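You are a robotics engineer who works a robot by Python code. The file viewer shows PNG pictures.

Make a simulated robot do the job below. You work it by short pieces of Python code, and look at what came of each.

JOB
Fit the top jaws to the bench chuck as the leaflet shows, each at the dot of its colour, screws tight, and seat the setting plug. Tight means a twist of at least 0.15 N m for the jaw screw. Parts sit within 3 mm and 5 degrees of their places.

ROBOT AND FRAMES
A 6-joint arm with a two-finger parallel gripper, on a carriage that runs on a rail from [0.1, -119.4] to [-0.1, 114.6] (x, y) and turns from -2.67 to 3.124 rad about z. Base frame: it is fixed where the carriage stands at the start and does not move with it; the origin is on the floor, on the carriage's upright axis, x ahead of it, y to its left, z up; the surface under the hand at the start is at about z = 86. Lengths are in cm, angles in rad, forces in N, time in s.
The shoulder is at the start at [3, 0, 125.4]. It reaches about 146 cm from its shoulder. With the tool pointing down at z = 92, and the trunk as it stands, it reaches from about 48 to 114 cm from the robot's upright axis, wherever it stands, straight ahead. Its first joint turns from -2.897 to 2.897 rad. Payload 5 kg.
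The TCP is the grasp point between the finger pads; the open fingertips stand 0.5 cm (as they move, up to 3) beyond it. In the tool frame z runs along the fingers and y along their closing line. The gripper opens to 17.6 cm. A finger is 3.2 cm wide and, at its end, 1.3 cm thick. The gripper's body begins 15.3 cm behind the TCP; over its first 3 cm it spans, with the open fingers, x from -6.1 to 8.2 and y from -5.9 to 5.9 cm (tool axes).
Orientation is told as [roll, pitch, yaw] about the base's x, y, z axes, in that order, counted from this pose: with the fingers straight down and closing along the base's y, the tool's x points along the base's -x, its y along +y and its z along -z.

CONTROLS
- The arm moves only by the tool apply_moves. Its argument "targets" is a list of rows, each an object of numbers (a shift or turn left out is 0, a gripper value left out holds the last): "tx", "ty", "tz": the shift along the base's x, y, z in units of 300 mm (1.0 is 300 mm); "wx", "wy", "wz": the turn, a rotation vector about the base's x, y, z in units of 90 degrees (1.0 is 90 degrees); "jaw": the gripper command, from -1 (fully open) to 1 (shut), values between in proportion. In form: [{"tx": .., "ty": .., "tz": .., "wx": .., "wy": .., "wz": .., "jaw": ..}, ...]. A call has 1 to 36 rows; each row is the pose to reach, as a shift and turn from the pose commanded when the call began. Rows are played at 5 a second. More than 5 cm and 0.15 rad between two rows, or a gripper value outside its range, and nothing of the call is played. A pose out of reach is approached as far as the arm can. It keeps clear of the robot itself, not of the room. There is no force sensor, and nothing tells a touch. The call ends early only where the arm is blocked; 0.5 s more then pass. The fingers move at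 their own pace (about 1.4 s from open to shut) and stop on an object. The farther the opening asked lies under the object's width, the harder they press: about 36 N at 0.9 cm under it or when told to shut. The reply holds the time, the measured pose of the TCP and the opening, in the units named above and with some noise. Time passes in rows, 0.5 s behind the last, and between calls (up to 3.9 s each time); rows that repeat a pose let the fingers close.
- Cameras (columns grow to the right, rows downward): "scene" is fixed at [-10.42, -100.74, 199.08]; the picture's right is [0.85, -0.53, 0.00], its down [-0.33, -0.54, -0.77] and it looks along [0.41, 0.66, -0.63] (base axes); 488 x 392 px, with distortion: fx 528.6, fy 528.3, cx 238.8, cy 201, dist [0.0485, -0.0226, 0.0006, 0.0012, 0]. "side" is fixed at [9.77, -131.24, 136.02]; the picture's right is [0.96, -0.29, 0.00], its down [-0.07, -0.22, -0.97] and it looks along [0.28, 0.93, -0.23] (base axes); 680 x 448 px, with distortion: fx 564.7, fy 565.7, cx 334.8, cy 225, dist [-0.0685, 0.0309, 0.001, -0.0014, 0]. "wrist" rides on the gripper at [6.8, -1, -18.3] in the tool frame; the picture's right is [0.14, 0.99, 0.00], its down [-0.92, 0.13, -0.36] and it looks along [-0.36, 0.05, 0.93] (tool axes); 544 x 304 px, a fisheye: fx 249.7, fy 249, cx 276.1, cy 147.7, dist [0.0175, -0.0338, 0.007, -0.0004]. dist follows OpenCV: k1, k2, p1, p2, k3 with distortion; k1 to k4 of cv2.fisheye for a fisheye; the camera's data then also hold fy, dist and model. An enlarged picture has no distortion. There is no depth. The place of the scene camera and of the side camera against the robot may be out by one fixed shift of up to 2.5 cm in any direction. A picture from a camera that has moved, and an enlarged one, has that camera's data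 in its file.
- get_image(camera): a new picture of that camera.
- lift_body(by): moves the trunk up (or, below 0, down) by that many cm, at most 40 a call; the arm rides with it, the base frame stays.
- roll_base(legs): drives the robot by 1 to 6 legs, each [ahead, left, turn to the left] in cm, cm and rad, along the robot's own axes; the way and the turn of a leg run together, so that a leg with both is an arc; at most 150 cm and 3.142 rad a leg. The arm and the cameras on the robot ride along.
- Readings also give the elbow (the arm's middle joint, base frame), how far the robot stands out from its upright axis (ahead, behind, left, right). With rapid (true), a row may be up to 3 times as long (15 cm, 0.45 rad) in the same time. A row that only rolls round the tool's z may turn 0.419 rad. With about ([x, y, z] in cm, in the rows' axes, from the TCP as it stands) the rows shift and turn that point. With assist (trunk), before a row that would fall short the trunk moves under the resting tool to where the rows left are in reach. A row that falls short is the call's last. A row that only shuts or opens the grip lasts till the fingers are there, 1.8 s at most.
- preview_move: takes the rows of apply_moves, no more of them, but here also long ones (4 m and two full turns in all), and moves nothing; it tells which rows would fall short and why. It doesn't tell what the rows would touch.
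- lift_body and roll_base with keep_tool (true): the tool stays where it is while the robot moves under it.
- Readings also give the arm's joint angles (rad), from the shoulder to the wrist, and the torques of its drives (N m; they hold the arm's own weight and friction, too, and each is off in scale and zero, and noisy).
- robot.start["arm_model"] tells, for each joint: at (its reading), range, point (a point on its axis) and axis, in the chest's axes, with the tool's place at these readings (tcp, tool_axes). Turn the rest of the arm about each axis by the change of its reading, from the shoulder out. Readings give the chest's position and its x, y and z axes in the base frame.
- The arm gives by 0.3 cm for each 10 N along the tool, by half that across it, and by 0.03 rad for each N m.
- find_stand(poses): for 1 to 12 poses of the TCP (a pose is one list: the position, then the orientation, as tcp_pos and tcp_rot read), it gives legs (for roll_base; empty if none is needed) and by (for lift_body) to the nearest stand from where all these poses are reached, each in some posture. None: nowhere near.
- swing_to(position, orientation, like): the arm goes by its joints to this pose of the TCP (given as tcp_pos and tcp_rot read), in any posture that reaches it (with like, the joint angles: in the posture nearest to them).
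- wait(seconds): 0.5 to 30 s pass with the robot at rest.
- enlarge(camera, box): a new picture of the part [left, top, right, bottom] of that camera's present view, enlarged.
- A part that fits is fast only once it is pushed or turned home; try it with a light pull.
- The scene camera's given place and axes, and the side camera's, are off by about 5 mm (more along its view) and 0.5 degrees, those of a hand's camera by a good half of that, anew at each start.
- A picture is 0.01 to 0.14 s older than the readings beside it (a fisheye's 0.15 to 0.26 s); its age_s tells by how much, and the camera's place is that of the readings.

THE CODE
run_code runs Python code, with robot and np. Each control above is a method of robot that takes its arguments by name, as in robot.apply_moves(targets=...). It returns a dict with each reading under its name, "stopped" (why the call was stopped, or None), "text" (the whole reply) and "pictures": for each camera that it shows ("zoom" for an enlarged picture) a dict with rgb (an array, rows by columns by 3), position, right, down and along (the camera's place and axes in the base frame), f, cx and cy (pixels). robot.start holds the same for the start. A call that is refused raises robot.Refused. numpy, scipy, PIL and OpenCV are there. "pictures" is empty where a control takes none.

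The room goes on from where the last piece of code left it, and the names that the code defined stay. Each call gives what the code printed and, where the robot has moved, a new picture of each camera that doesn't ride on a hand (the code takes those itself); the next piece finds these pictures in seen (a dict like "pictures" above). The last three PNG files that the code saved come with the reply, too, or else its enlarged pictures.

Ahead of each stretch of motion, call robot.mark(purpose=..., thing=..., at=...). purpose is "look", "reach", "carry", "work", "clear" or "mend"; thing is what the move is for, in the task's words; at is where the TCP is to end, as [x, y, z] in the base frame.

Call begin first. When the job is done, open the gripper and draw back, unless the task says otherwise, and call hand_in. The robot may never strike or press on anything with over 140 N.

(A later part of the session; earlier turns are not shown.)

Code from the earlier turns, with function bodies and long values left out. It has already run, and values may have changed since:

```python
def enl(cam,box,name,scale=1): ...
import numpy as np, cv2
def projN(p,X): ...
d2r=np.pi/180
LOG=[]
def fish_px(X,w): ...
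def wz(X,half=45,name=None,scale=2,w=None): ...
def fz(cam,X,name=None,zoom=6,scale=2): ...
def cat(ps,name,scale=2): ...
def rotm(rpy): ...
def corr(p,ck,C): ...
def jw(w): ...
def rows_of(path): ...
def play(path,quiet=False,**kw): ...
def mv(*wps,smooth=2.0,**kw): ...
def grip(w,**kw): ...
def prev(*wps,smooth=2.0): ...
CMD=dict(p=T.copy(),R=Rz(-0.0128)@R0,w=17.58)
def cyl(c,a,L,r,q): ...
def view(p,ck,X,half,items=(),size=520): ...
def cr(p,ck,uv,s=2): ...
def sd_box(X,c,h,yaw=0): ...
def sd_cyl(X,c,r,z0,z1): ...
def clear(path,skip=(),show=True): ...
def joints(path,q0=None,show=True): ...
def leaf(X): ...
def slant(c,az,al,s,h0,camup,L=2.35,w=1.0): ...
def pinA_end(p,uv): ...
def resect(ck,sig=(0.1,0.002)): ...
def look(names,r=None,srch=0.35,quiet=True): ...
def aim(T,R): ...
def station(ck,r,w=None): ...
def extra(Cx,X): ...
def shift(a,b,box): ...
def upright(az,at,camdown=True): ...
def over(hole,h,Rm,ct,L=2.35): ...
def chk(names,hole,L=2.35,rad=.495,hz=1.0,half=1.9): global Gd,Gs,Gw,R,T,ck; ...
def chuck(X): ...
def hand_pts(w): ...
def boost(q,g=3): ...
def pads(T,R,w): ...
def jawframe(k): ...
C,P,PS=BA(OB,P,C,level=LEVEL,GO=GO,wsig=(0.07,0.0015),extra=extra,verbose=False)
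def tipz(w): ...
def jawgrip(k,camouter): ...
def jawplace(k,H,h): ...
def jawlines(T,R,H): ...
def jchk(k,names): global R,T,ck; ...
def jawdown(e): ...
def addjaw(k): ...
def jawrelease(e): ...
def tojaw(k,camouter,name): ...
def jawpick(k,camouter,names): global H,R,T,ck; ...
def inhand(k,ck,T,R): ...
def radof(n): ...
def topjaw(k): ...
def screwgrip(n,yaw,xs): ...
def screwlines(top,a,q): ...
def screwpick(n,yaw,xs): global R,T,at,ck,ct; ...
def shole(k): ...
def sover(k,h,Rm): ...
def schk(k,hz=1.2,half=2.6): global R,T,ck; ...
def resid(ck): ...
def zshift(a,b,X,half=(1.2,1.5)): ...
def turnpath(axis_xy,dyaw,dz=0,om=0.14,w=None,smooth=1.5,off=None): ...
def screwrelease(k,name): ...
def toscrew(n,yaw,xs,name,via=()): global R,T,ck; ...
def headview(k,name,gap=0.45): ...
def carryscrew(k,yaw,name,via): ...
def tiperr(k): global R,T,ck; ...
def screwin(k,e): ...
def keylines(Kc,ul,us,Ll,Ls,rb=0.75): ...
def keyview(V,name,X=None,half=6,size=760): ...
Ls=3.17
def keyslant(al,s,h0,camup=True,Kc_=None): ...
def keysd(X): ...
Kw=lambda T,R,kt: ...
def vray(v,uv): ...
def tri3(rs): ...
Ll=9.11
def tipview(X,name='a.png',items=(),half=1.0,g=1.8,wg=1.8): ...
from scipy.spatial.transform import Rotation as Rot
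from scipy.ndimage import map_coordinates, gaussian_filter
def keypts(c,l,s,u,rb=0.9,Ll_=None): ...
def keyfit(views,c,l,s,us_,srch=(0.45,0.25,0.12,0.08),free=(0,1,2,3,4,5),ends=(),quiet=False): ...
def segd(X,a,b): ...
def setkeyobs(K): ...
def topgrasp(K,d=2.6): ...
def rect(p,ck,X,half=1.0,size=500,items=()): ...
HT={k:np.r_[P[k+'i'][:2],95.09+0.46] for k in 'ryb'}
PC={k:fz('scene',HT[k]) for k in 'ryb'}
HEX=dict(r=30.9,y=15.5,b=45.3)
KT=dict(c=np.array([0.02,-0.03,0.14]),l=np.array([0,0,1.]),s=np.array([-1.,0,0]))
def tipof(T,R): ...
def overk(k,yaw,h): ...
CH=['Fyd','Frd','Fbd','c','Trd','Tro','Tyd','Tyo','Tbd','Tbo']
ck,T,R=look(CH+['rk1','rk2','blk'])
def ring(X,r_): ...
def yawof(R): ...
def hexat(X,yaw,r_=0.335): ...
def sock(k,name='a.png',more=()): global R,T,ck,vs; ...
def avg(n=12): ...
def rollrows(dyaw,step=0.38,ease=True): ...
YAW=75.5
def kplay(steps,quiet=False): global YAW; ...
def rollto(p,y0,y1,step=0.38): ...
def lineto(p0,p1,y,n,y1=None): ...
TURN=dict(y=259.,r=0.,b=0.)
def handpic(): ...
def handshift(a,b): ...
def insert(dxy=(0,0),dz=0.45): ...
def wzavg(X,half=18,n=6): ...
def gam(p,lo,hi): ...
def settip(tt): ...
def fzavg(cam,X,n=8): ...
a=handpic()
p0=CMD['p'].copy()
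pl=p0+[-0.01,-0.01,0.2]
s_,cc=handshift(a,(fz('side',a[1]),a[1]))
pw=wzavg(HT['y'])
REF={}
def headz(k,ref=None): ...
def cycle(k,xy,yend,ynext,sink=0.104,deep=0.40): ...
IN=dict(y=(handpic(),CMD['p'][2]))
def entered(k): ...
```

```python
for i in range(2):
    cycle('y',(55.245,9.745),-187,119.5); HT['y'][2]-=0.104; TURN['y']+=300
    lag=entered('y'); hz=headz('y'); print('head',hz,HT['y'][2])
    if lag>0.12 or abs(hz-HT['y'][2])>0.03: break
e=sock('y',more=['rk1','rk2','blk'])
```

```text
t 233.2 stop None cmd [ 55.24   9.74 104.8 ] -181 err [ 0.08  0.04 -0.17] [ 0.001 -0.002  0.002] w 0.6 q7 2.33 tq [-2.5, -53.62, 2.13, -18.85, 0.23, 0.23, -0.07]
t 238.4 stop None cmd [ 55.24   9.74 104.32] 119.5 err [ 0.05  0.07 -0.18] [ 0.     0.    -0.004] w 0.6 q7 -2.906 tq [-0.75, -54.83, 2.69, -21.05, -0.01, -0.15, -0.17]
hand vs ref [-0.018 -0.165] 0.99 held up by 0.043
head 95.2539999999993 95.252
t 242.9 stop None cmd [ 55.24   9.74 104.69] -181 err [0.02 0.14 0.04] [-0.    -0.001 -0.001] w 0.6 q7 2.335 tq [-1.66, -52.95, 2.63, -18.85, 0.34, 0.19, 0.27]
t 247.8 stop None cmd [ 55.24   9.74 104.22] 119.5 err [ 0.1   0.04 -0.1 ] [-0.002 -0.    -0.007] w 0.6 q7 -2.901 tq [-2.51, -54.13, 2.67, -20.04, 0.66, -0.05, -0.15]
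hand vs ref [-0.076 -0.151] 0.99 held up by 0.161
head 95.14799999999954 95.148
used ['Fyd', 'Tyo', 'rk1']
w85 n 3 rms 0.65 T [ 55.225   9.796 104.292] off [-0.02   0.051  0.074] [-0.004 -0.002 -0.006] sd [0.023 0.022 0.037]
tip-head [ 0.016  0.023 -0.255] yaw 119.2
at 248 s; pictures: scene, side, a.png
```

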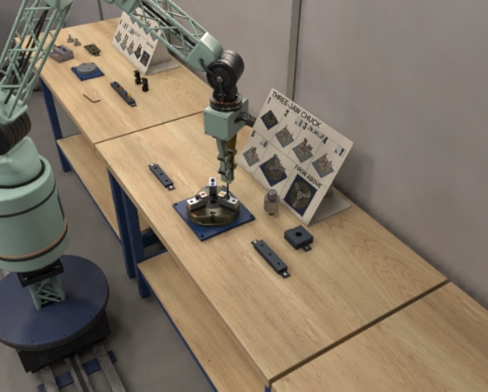

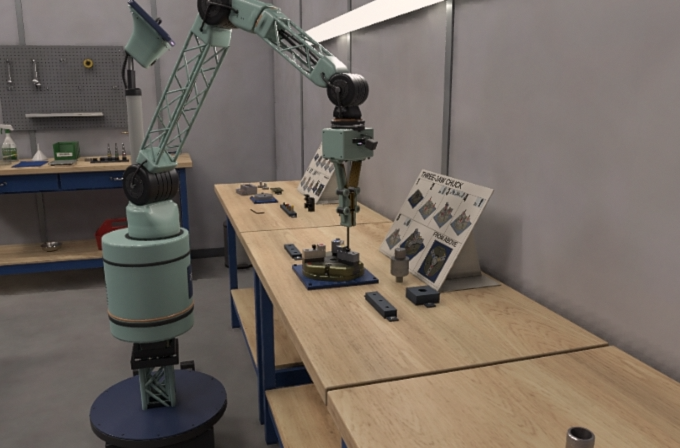

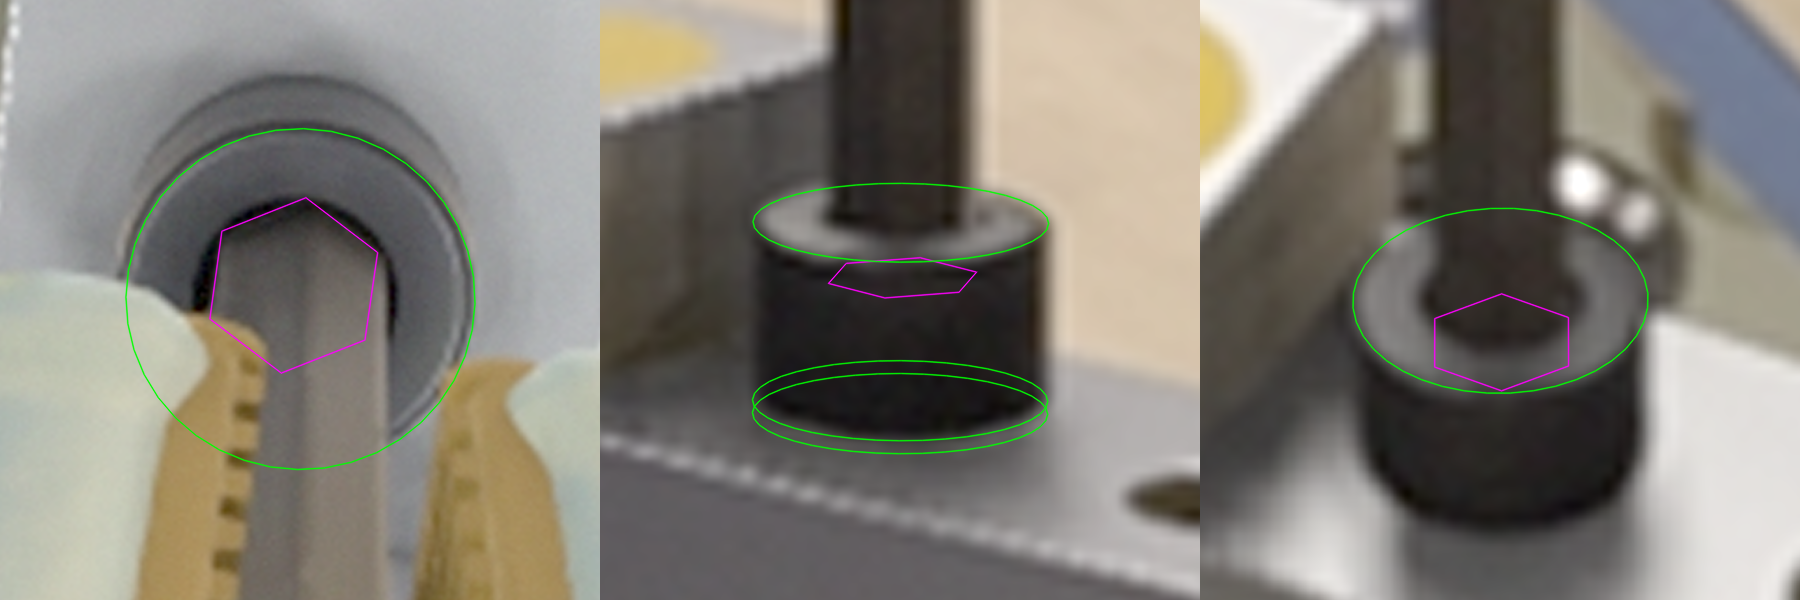

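```python
a,z0=IN['y']; b=fz('side',a[1]); X=a[1]+[0,0,-0.8]
cat([view(boost(a[0],1.8),'side',X,3.2,[],700),view(boost(b,1.8),'side',X+[-0.076,0,-0.151],3.2,[],700)],'a.png',1)
c_,l_,s_=Kw(T,R,KT); it=keylines(c_,l_,s_,Ll,Ls,0.9); X=c_+s_*1.5
cat([view(boost(wz(X,half=50),2.5),ck,X,3,it,700),view(boost(fz('scene',X),1.8),'scene',X,3,it,700)],'c.png',1)
pw=wzavg(HT['y'])
cat([rect(gam(pw,0,45),ck,HT['y'],half=0.7,size=700),rect(gam(pw,0,20),ck,HT['y'],half=0.7,items=[hexat(HT['y'],YAW,0.345),ring(HT['y'],0.37)],size=700)],'b.png',1)
```

```text
at 248 s; pictures: a.png, c.png, b.png
```

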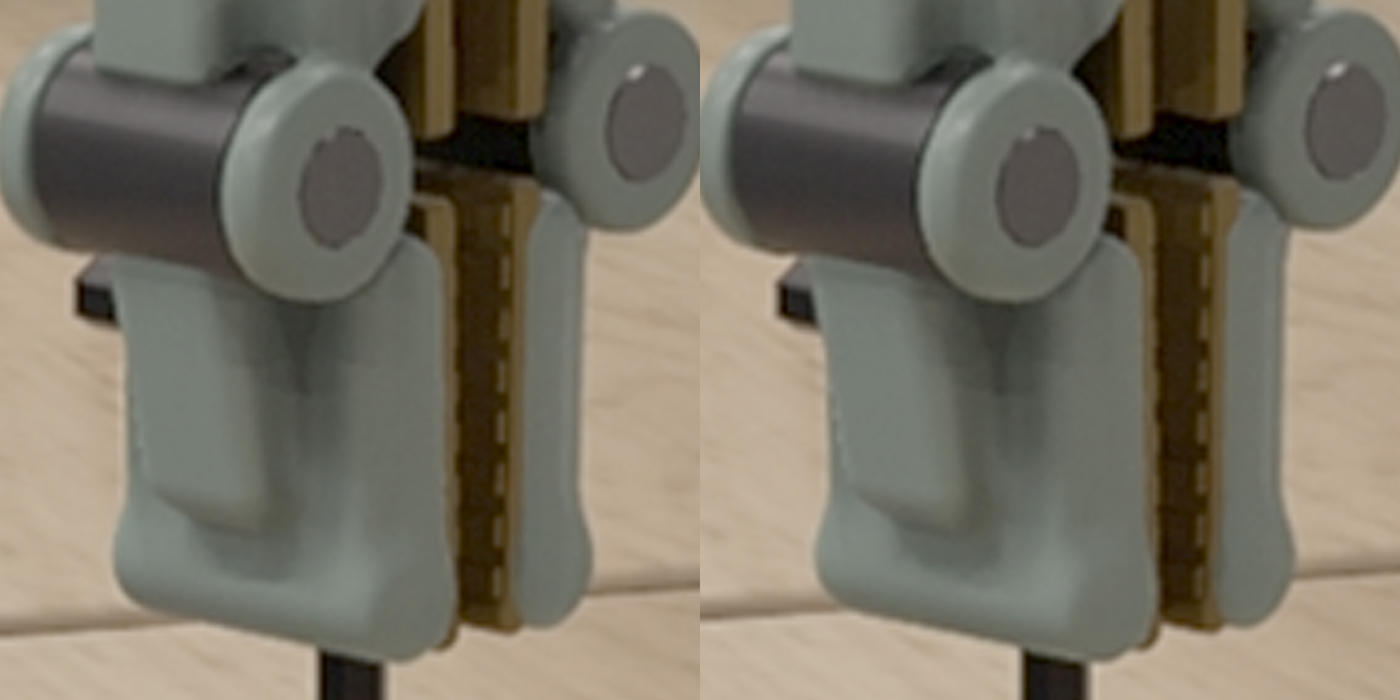

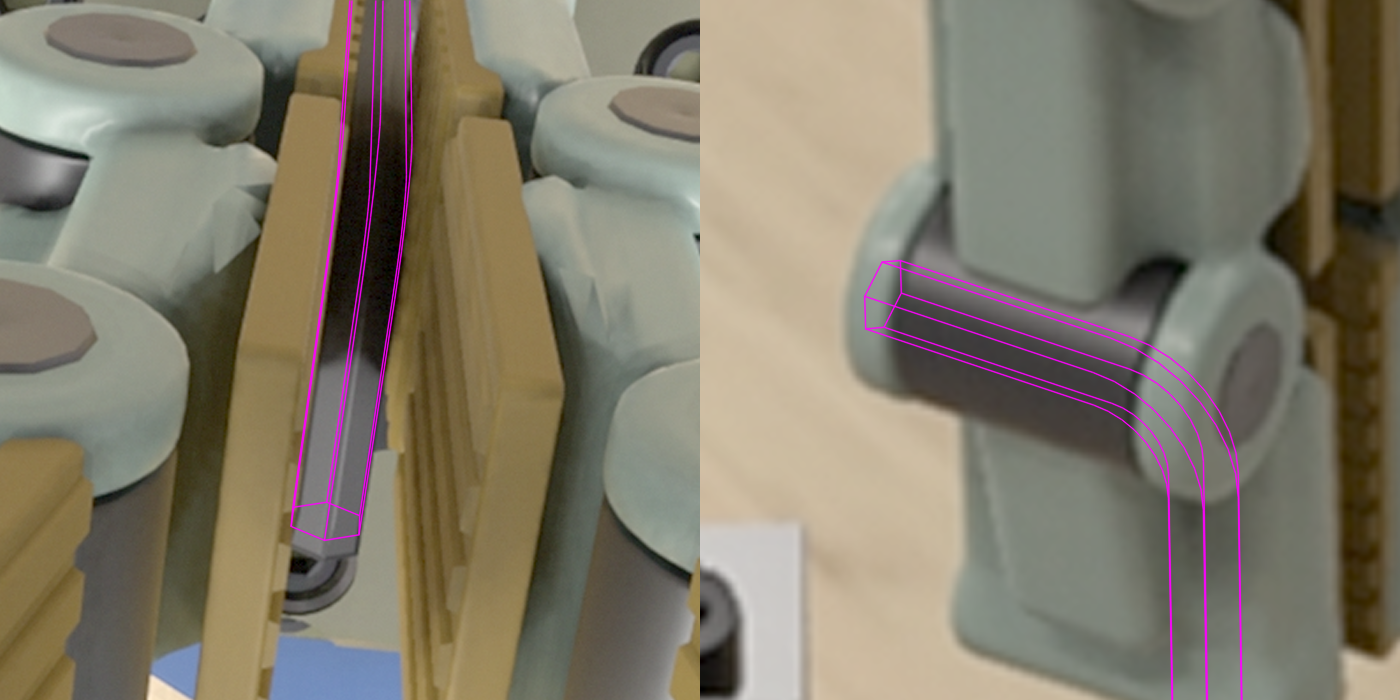

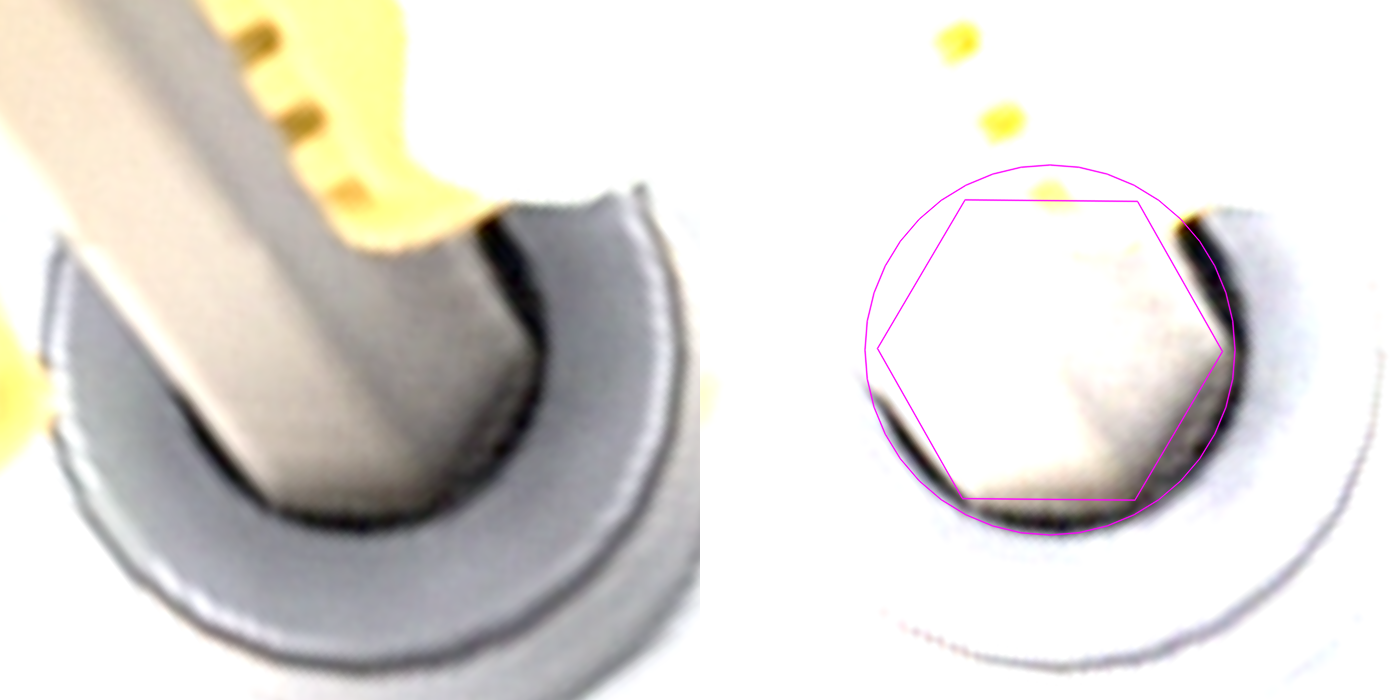

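```python
def keyzoom(n=2):
    ps_=[enl('wrist',[230,140,330,140+100*304/544*1.0],None,2) for _ in range(n)]; p=dict(ps_[0]); p['rgb']=np.mean([q['rgb'].astype(float) for q in ps_],0); return p
w0=robot.get_image(camera='wrist')['pictures']['wrist']; print(fish_px(c_+s_*Ls,corr(w0,'wx',C)),fish_px(c_,corr(w0,'wx',C)))
def keyzoom(): 
    Tn=np.array(LOG[-1]['tcp_pos']); Rn=rotm(LOG[-1]['tcp_rot'])
    return enl('wrist',[225,125,315,215],None,2)
KZ0=keyzoom()
p1=CMD['p']+[0,0,-0.15]
r=kplay([(p1,YAW-2)]+rollto(p1,YAW-2,0,0.3)+[(p1,0)])
print('head',headz('y'))
KZ1=keyzoom(); cat([boost(KZ0,2),boost(KZ1,2)],'a.png',1.3)
```

```text
[268.216 181.118] [273.31  145.823]
t 250.0 stop None cmd [ 55.24   9.74 104.07] 0 err [ 0.1  -0.05 -0.17] [0.002 0.003 0.006] w 0.6 q7 -0.829 tq [-2.03, -54.37, 3.56, -18.72, 0.29, 0.49, 0.18]
head 95.10399999999964
at 250 s; pictures: scene, side, a.png
```

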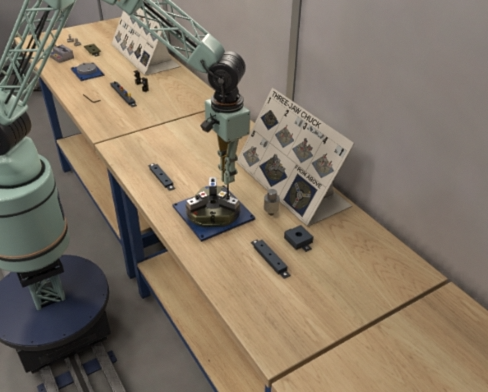

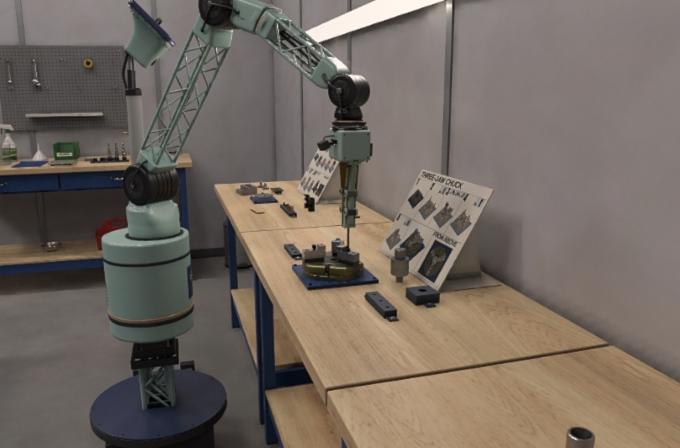

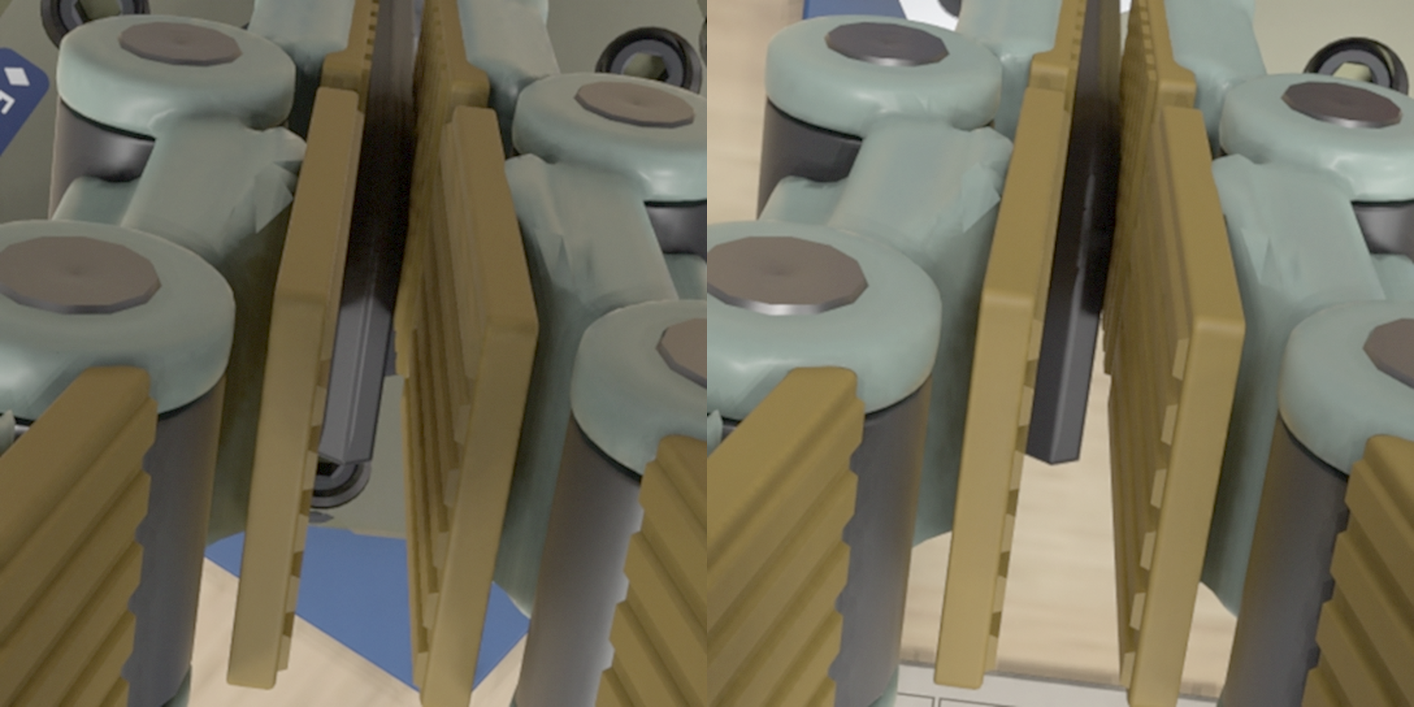

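```python
def keyedge(p):
    g=gaussian_filter(p['rgb'].astype(float).mean(2),1.0); xs=[]
    for y in range(325,348,2):
        row=g[y,270:312]; d=np.abs(np.gradient(row)); i=int(np.argmax(d[1:-1]))+1
        xs.append(270+i+0.5*(d[i-1]-d[i+1])/(d[i-1]-2*d[i]+d[i+1]-1e-9))
    return float(np.median(xs))
print(KZ1['rgb'].shape,keyedge(KZ0),keyedge(KZ1)); E0=keyedge(KZ1)
def creep(k,step,nmax,stop=1.5):
    for i in range(nmax):
        n=2 if step>8 else 1
        r=kplay([(CMD['p'].copy(),YAW-step*(j+1)/n) for j in range(n)],quiet=True)
        dr=Rot.from_matrix(rotm(r['tcp_rot'])@CMD['R'].T).as_rotvec(); z=keyzoom(); e=keyedge(z)-E0
        print('yaw',YAW,'lag',round(dr[2],4),'tq7',r['joint torques'][6],'w',r['grip_width'],'twist px',round(e,1),'head',round(headz(k),3))
        if abs(e)>stop or r['grip_width']>0.615 or dr[2]>0.016: break
    return z
KZ2=creep('y',15,8)
cat([boost(KZ1,2),boost(KZ2,2)],'a.png',1.3)
```

```text
(544, 544, 3) 288.73194859955686 288.6653343591113
yaw -15.0 lag -0.0022 tq7 0.13 w 0.6 twist px 1.1 head 95.102
yaw -30.0 lag -0.0004 tq7 -0.08 w 0.6 twist px -0.2 head 95.102
yaw -45.0 lag -0.0026 tq7 -0.18 w 0.6 twist px 0.2 head 95.096
yaw -60.0 lag 0.0062 tq7 -0.08 w 0.6 twist px 1.2 head 95.09
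yaw -75.0 lag -0.003 tq7 0.19 w 0.6 twist px 1.0 head 95.082
yaw -90.0 lag -0.0022 tq7 0.43 w 0.6 twist px 0.1 head 95.08
yaw -105.0 lag 0.0016 tq7 0.06 w 0.6 twist px 1.9 head 95.082
at 256 s; pictures: scene, side, a.png
```

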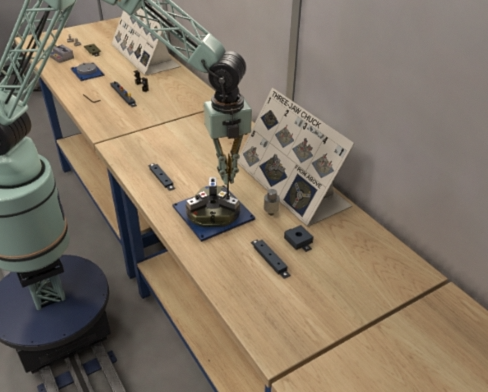

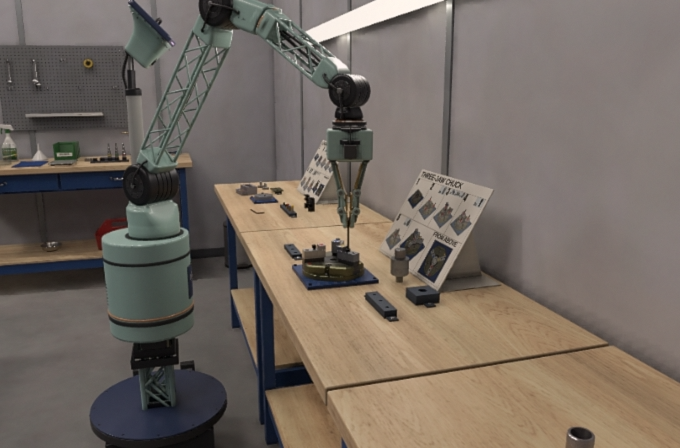

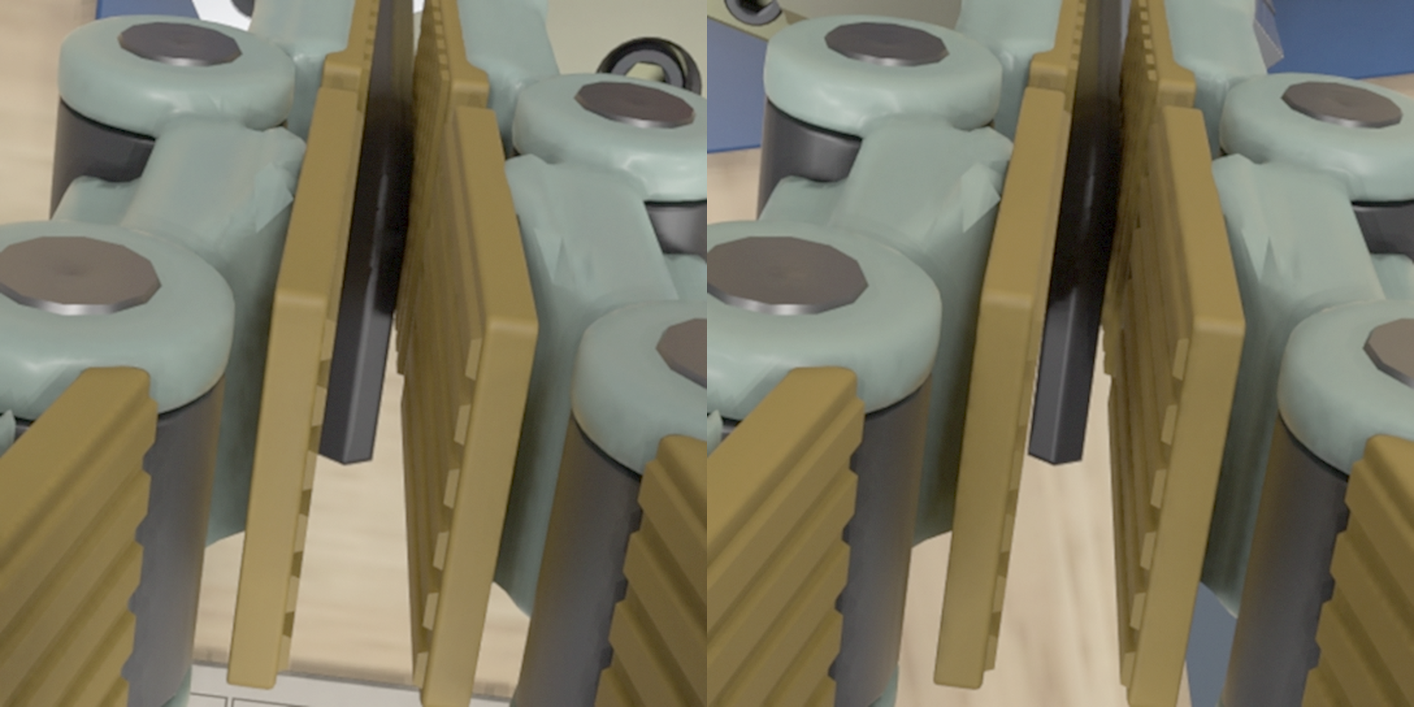

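```python
KZ3=creep('y',10,1)
cat([boost(KZ2,2),boost(KZ3,2)],'a.png',1.3)
```

```text
yaw -115.0 lag 0.0021 tq7 0.35 w 0.6 twist px 3.0 head 95.08
at 256 s; pictures: scene, side, a.png
```

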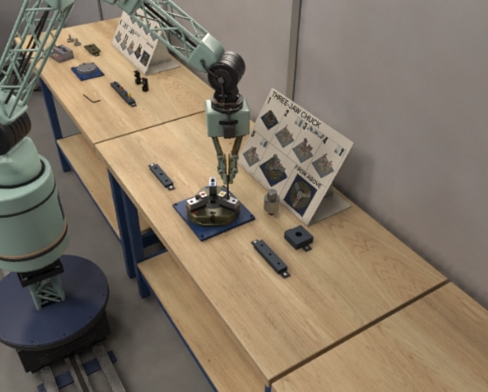

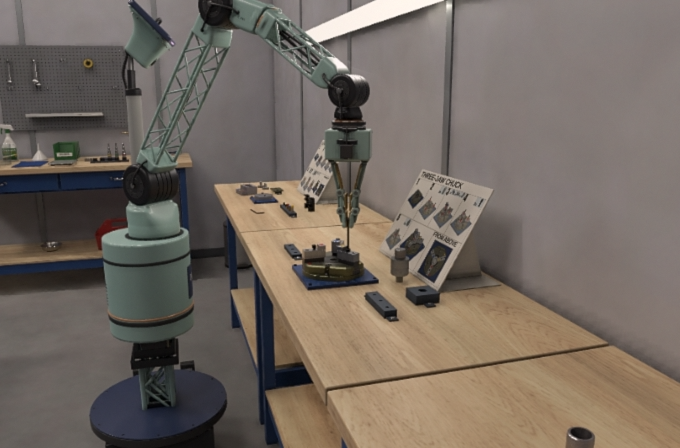

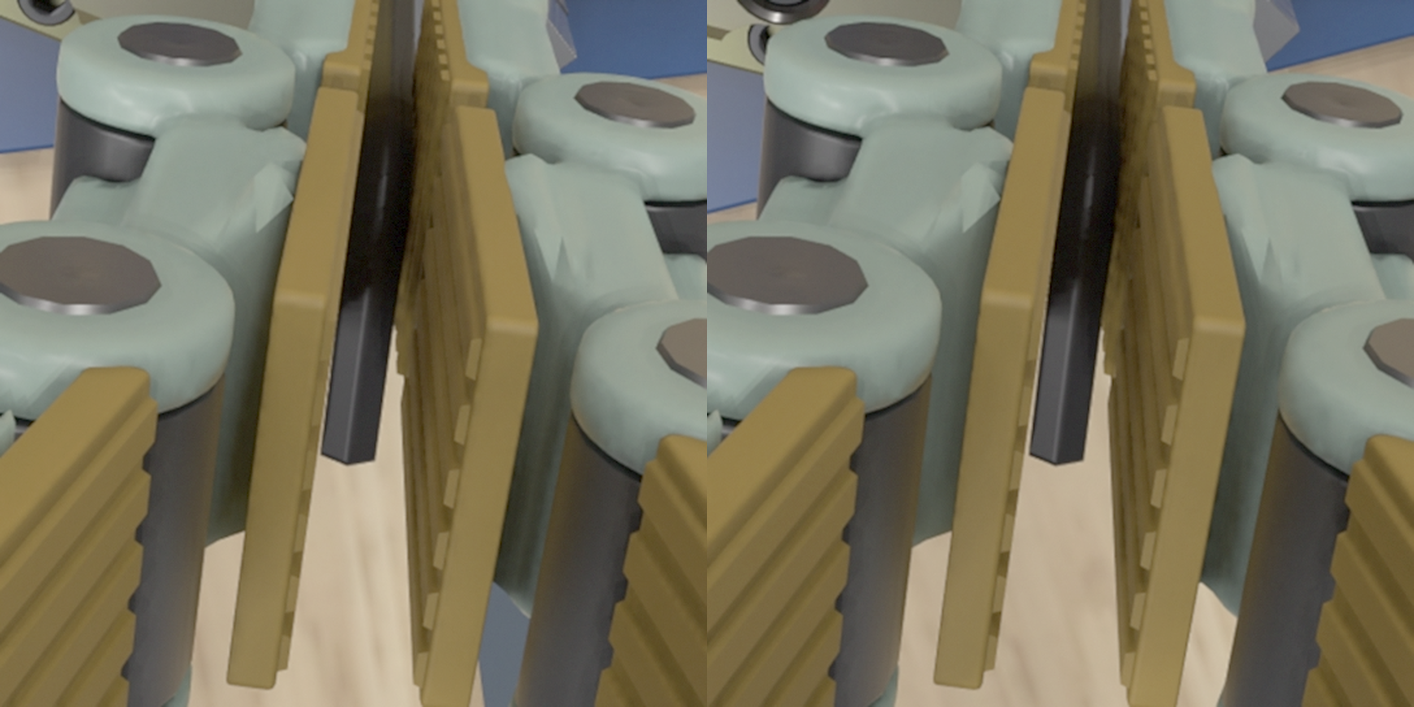

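```python
def creep(k,step,nmax,stop=1.5,lagstop=0.016):
    for i in range(nmax):
        n=2 if step>8 else 1
        r=kplay([(CMD['p'].copy(),YAW-step*(j+1)/n) for j in range(n)],quiet=True)
        dr=Rot.from_matrix(rotm(r['tcp_rot'])@CMD['R'].T).as_rotvec(); z=keyzoom(); e=keyedge(z)-E0
        print('yaw',YAW,'lag',round(dr[2],4),'q7+yaw',round(r['joint angles'][6]+r['joint angles'][0]+d2r*YAW,4),'tq7',r['joint torques'][6],'w',r['grip_width'],'twist px',round(e,1),'head',round(headz(k),3))
        if abs(e)>stop or r['grip_width']>0.625 or dr[2]>lagstop: break
    return z
for r_ in LOG[-9:]: print(r_['yaw'],round(r_['joint angles'][6]+r_['joint angles'][0]+d2r*r_['yaw'],4),r_['joint torques'][6])
KZ4=creep('y',10,3,stop=7)
cat([boost(KZ3,2),boost(KZ4,2)],'a.png',1.3)
```

```text
0 -0.021 0.18
-15.0 -0.0138 0.13
-30.0 -0.0116 -0.08
-45.0 -0.0124 -0.18
-60.0 -0.0192 -0.08
-75.0 -0.018 0.19
-90.0 -0.0198 0.43
-105.0 -0.0156 0.06
-115.0 -0.0151 0.35
yaw -125.0 lag -0.0013 q7+yaw -0.0137 tq7 0.42 w 0.6 twist px 5.7 head 95.078
yaw -135.0 lag 0.0002 q7+yaw -0.0142 tq7 0.55 w 0.6 twist px 6.9 head 95.08
yaw -145.0 lag 0.0057 q7+yaw -0.0187 tq7 0.54 w 0.6 twist px 8.7 head 95.08
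at 259 s; pictures: scene, side, a.png
```

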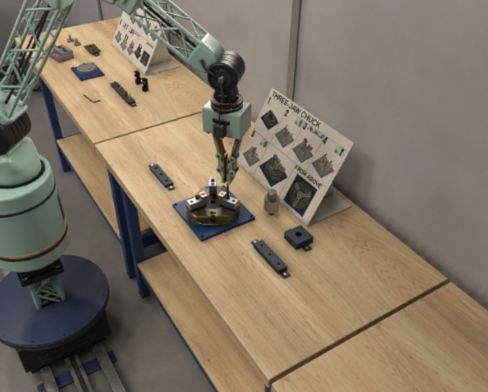

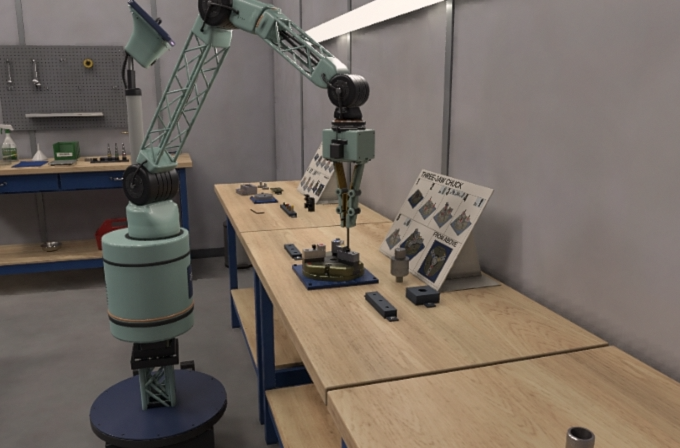

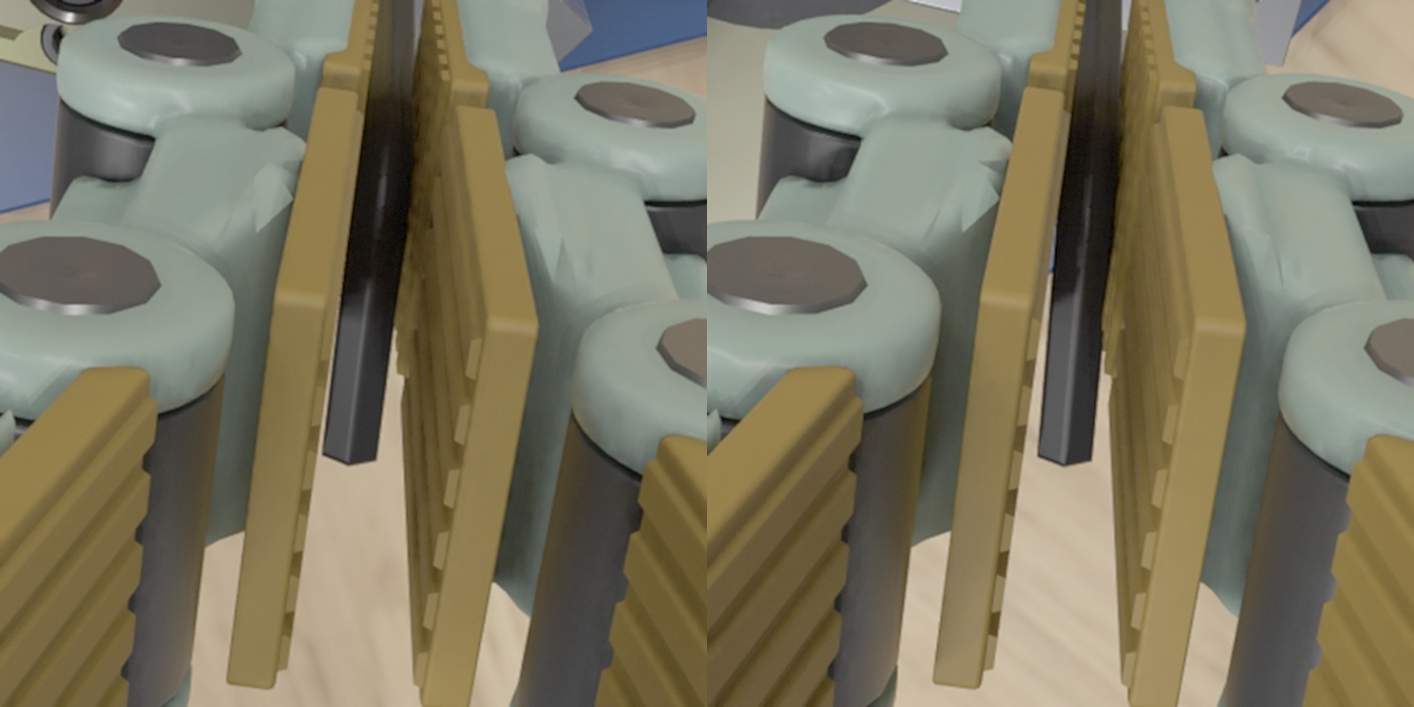

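```python
HT['y'][2]=95.08
e=sock('y',more=['rk1','rk2','blk'])
ck,T,R=look(CH+['rk1','rk2','blk'])
```

```text
used ['Fyd', 'Tyo', 'Frd', 'Trd', 'Tro', 'Fbd', 'Tbd', 'Tbo', 'c', 'Tyd', 'rk1', 'rk2', 'blk']
w86 n 13 rms 1.36 T [ 55.3     9.782 103.955] off [ 0.055  0.037 -0.113] [0.001 0.002 0.009] sd [0.009 0.006 0.009]
tip-head [ 0.006  0.073 -0.525] yaw -144.5
used ['Fyd', 'Tyo', 'Frd', 'Trd', 'Tro', 'Fbd', 'Tbd', 'Tbo', 'c', 'Tyd', 'rk1', 'rk2', 'blk']
w87 n 13 rms 1.37 T [ 55.302   9.782 103.955] off [ 0.057  0.037 -0.113] [0.001 0.002 0.009] sd [0.009 0.006 0.009]
at 259 s; pictures: a.png
```

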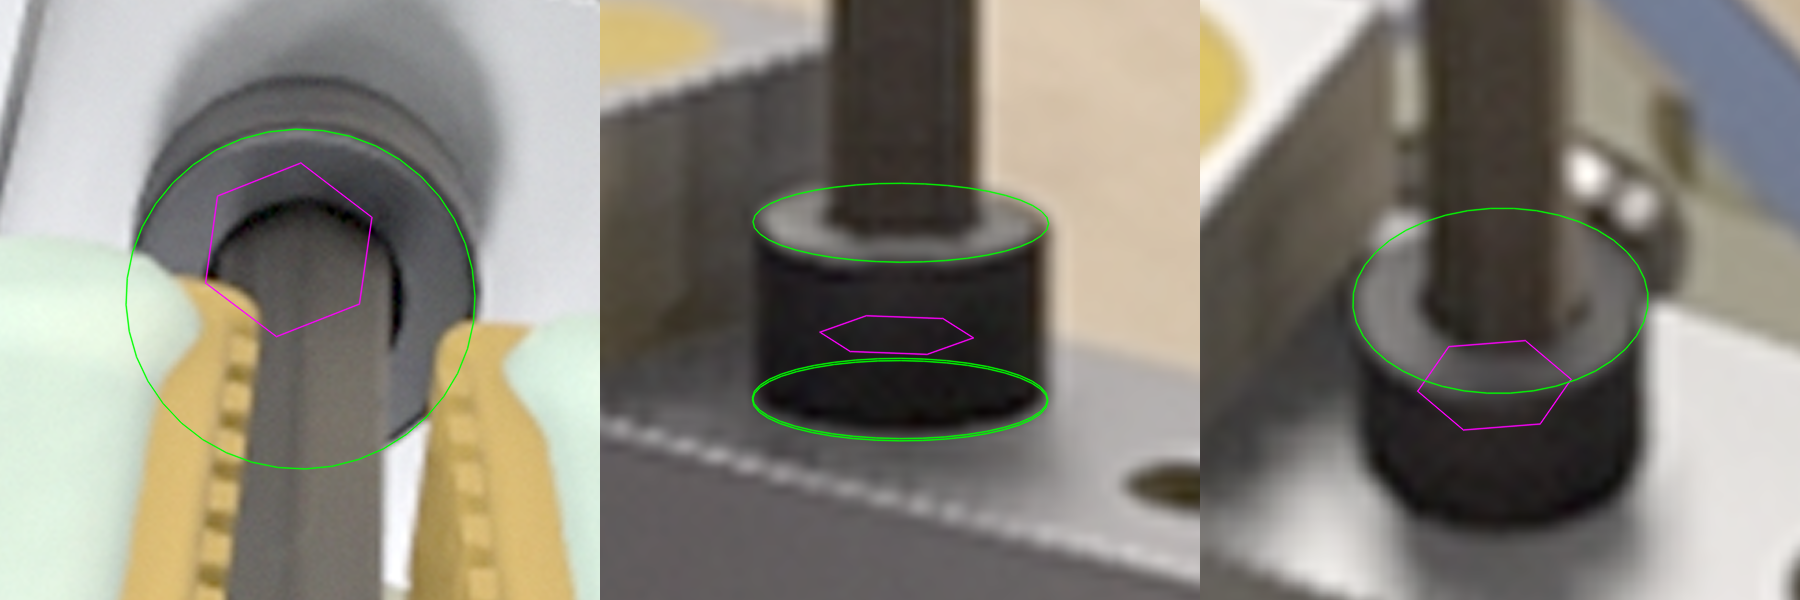

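```python
def rimprof(p,cam,k,z,zs):
    q=corr(p,cam,C); c0=np.r_[P[k+'i'][:2],0]; fw=c0-np.r_[q['position'][:2],0]; fw/=np.linalg.norm(fw); rt=np.array([fw[1],-fw[0],0]); g=p['rgb'].mean(2); o=[]
    for a in d2r*np.arange(-50,51,10):
        W=c0+0.64*(rt*np.sin(a)-fw*np.cos(a))+np.outer(z+zs,[0,0,1]); u=projN(q,W); o.append(map_coordinates(g,[u[:,1],u[:,0]],order=3))
    return np.mean(o,0)
def rimz(cam,k,z0):
    p=fzavg(cam,np.r_[P[k+'i'][:2],95.3],4); zs=np.arange(-0.16,0.1,0.002); pr=gaussian_filter(rimprof(p,cam,k,z0,zs),5); return z0+zs[np.argmax(np.gradient(pr))]
for cam in('side','scene'):
    print(cam,{k:round(rimz(cam,k,HT[k][2]),3) for k in 'yrb'})
print('ref y side',95.46+np.arange(-0.16,0.1,0.002)[np.argmax(np.gradient(gaussian_filter(rimprof(REF['y'][0],'side','y',95.46,np.arange(-0.16,0.1,0.002)),5)))])
zs=np.arange(-0.16,0.1,0.002)
for k in 'ryb': print(k,'scene before',95.55+zs[np.argmax(np.gradient(gaussian_filter(rimprof(PC[k],'scene',k,95.55,zs),5)))])
```

```text
side {'y': np.float64(95.08), 'r': np.float64(95.562), 'b': np.float64(95.544)}
scene {'y': np.float64(95.06), 'r': np.float64(95.572), 'b': np.float64(95.536)}
ref y side 95.46799999999999
r scene before 95.582
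y scene before 95.544
b scene before 95.55799999999999
at 259 s; pictures: 1452_zoom.png, 1453_zoom.png, 1454_zoom.png
```

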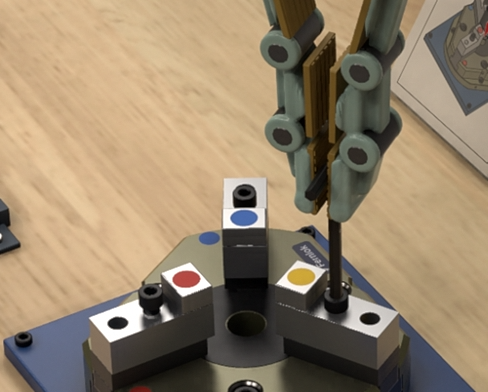

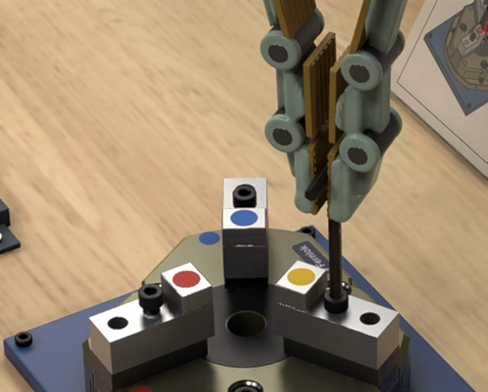

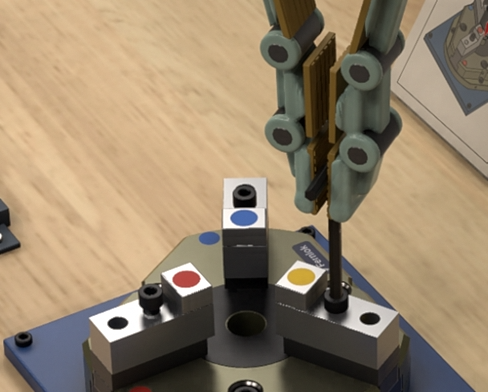

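```python
HT['b'][2]=95.54; HT['r'][2]=95.555
def hop(k,yaw,h=9.72,off=(-0.005,-0.005),back=9):
    p0=CMD['p'].copy(); y0=YAW+back; xy=P[k+'i'][:2]+off; pu=np.r_[p0[:2],106.0]; pv=np.r_[xy,106.0]; pd=np.r_[xy,HT[k][2]+h]
    st=[(p0,YAW+back*0.6),(p0+[0,0,0.15],y0),(p0+[0,0,0.8],y0)]
    f=np.array([0.0,0.08,0.26,0.5,0.74,0.92,1.0]); zz=[105.6,106.1,106.3,106.3,106.3,106.1,106.0]
    st+=[(np.r_[pu[:2]+(xy-pu[:2])*fi,z],y0+8*(i+1)) for i,(fi,z) in enumerate(zip(f,zz))]
    st+=rollto(pv,y0+8*7,yaw,0.41)+lineto(pv,pd+[0,0,0.15],yaw,2)+[(pd,yaw),(pd,yaw)]
    return st
st=hop('b',HEX['b']+60.3); print(len(st))
robot.mark(purpose='carry',thing='hex key to the blue jaw screw',at=[float(x) for x in st[-1][0]])
kplay(st)
def tipcheck(k,more=('pk1','pk2','pk3','rk1','blk')):
    e=sock(k,more=more); tip=tipof(T,R); pw=wzavg(HT[k],n=3)
    cat([rect(gam(pw,0,60),ck,HT[k],half=0.8,items=[ring(HT[k],0.37)],size=700),rect(gam(pw,0,60),ck,tip,half=0.8,items=[hexat(tip,yawof(R),0.345)],size=700)],'b.png',1); return e
e=tipcheck('b')
```

```text
23
t 264.0 stop None cmd [ 55.24  19.46 105.26] 105.6 err [ 0.03  0.15 -0.22] [-0.001  0.005 -0.002] w 0.6 q7 -2.567 tq [-1.09, -48.23, 1.08, -19.73, 0.59, 0.02, -0.12]
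used ['Fyd', 'Tyo', 'Frd', 'Trd', 'Tro', 'Tbd', 'c', 'Tyd', 'pk1', 'pk2', 'pk3']
w88 n 11 rms 1.09 T [ 55.285  19.496 105.145] off [ 0.044  0.037 -0.115] [-0.002  0.007 -0.003] sd [0.012 0.007 0.013]
tip-head [0.011 0.016 0.205] yaw 105.4
at 264 s; pictures: scene, side, a.png, b.png
```

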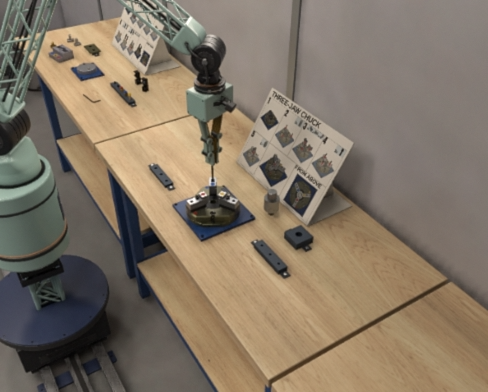

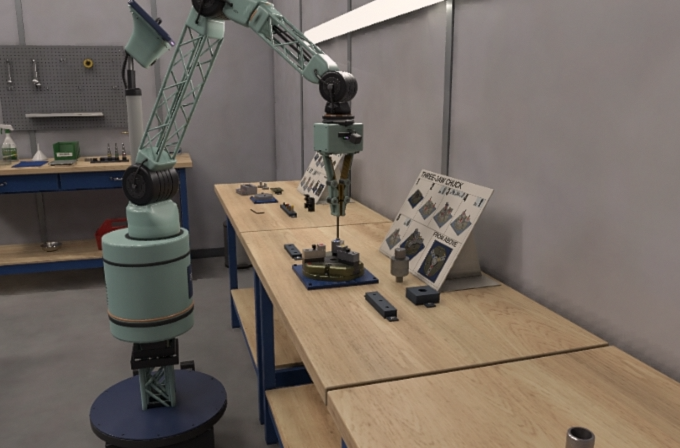

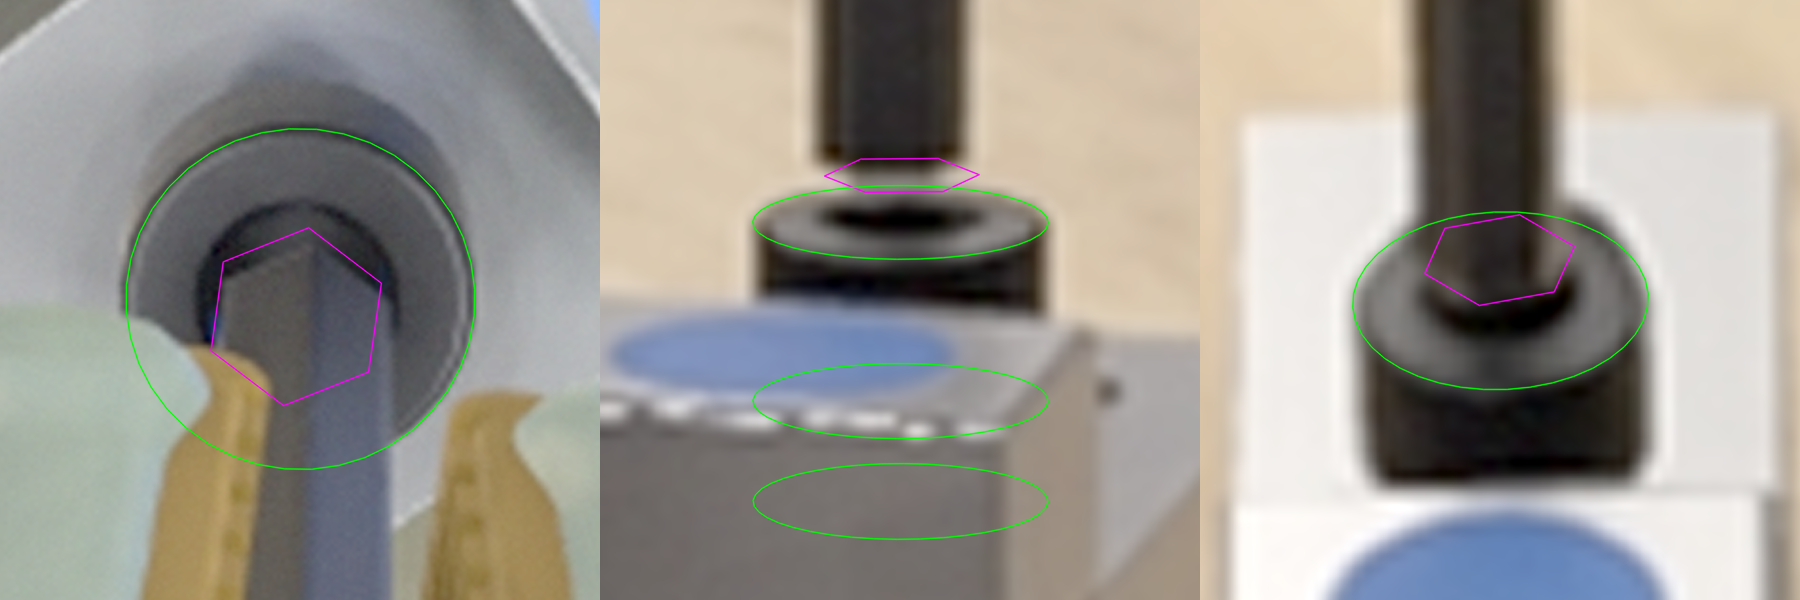

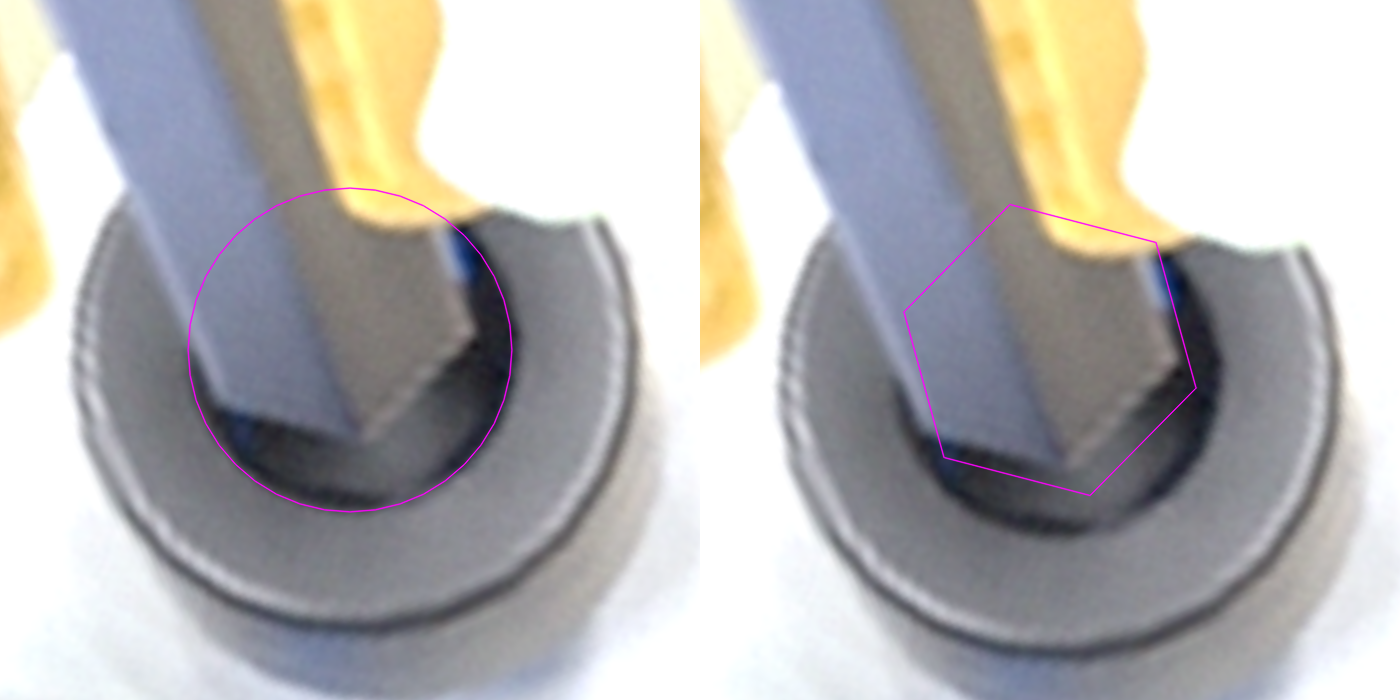

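```python
def insert(dxy=(0,0),dz=0.65):
    a=handpic(); p0=CMD['p'].copy(); pm_=p0+[dxy[0],dxy[1],-0.1]; p1=p0+[dxy[0],dxy[1],-dz]
    kplay([(pm_,YAW)]+lineto(pm_,p1,YAW,4))
    b=(fz('side',a[1]),a[1]); s_,cc=handshift(a,b); print('hand moved',s_.round(3),round(cc,3)); return -s_[1]
robot.mark(purpose='work',thing='blue jaw screw',at=[55.25,19.46,104.5])
d=insert((0.035,-0.04),0.68)
e=tipcheck('b')
```

```text
t 265.3 stop None cmd [ 55.28  19.42 104.58] 105.6 err [-0.13  0.07 -0.28] [-0.003 -0.004  0.002] w 0.6 q7 -2.574 tq [-2.68, -45.75, 2.36, -17.0, 0.17, 0.45, 0.11]
hand moved [-0.078 -0.721] 0.987
used ['Fyd', 'Tyo', 'Frd', 'Trd', 'Tro', 'Tbd', 'c', 'Tyd', 'pk1', 'pk2', 'pk3']
w89 n 11 rms 1.07 T [ 55.203  19.464 104.378] off [-0.073  0.045 -0.202] [-0.005 -0.004  0.   ] sd [0.011 0.006 0.013]
tip-head [ 0.031 -0.039 -0.562] yaw 105.6
at 265 s; pictures: scene, side, a.png, b.png
```

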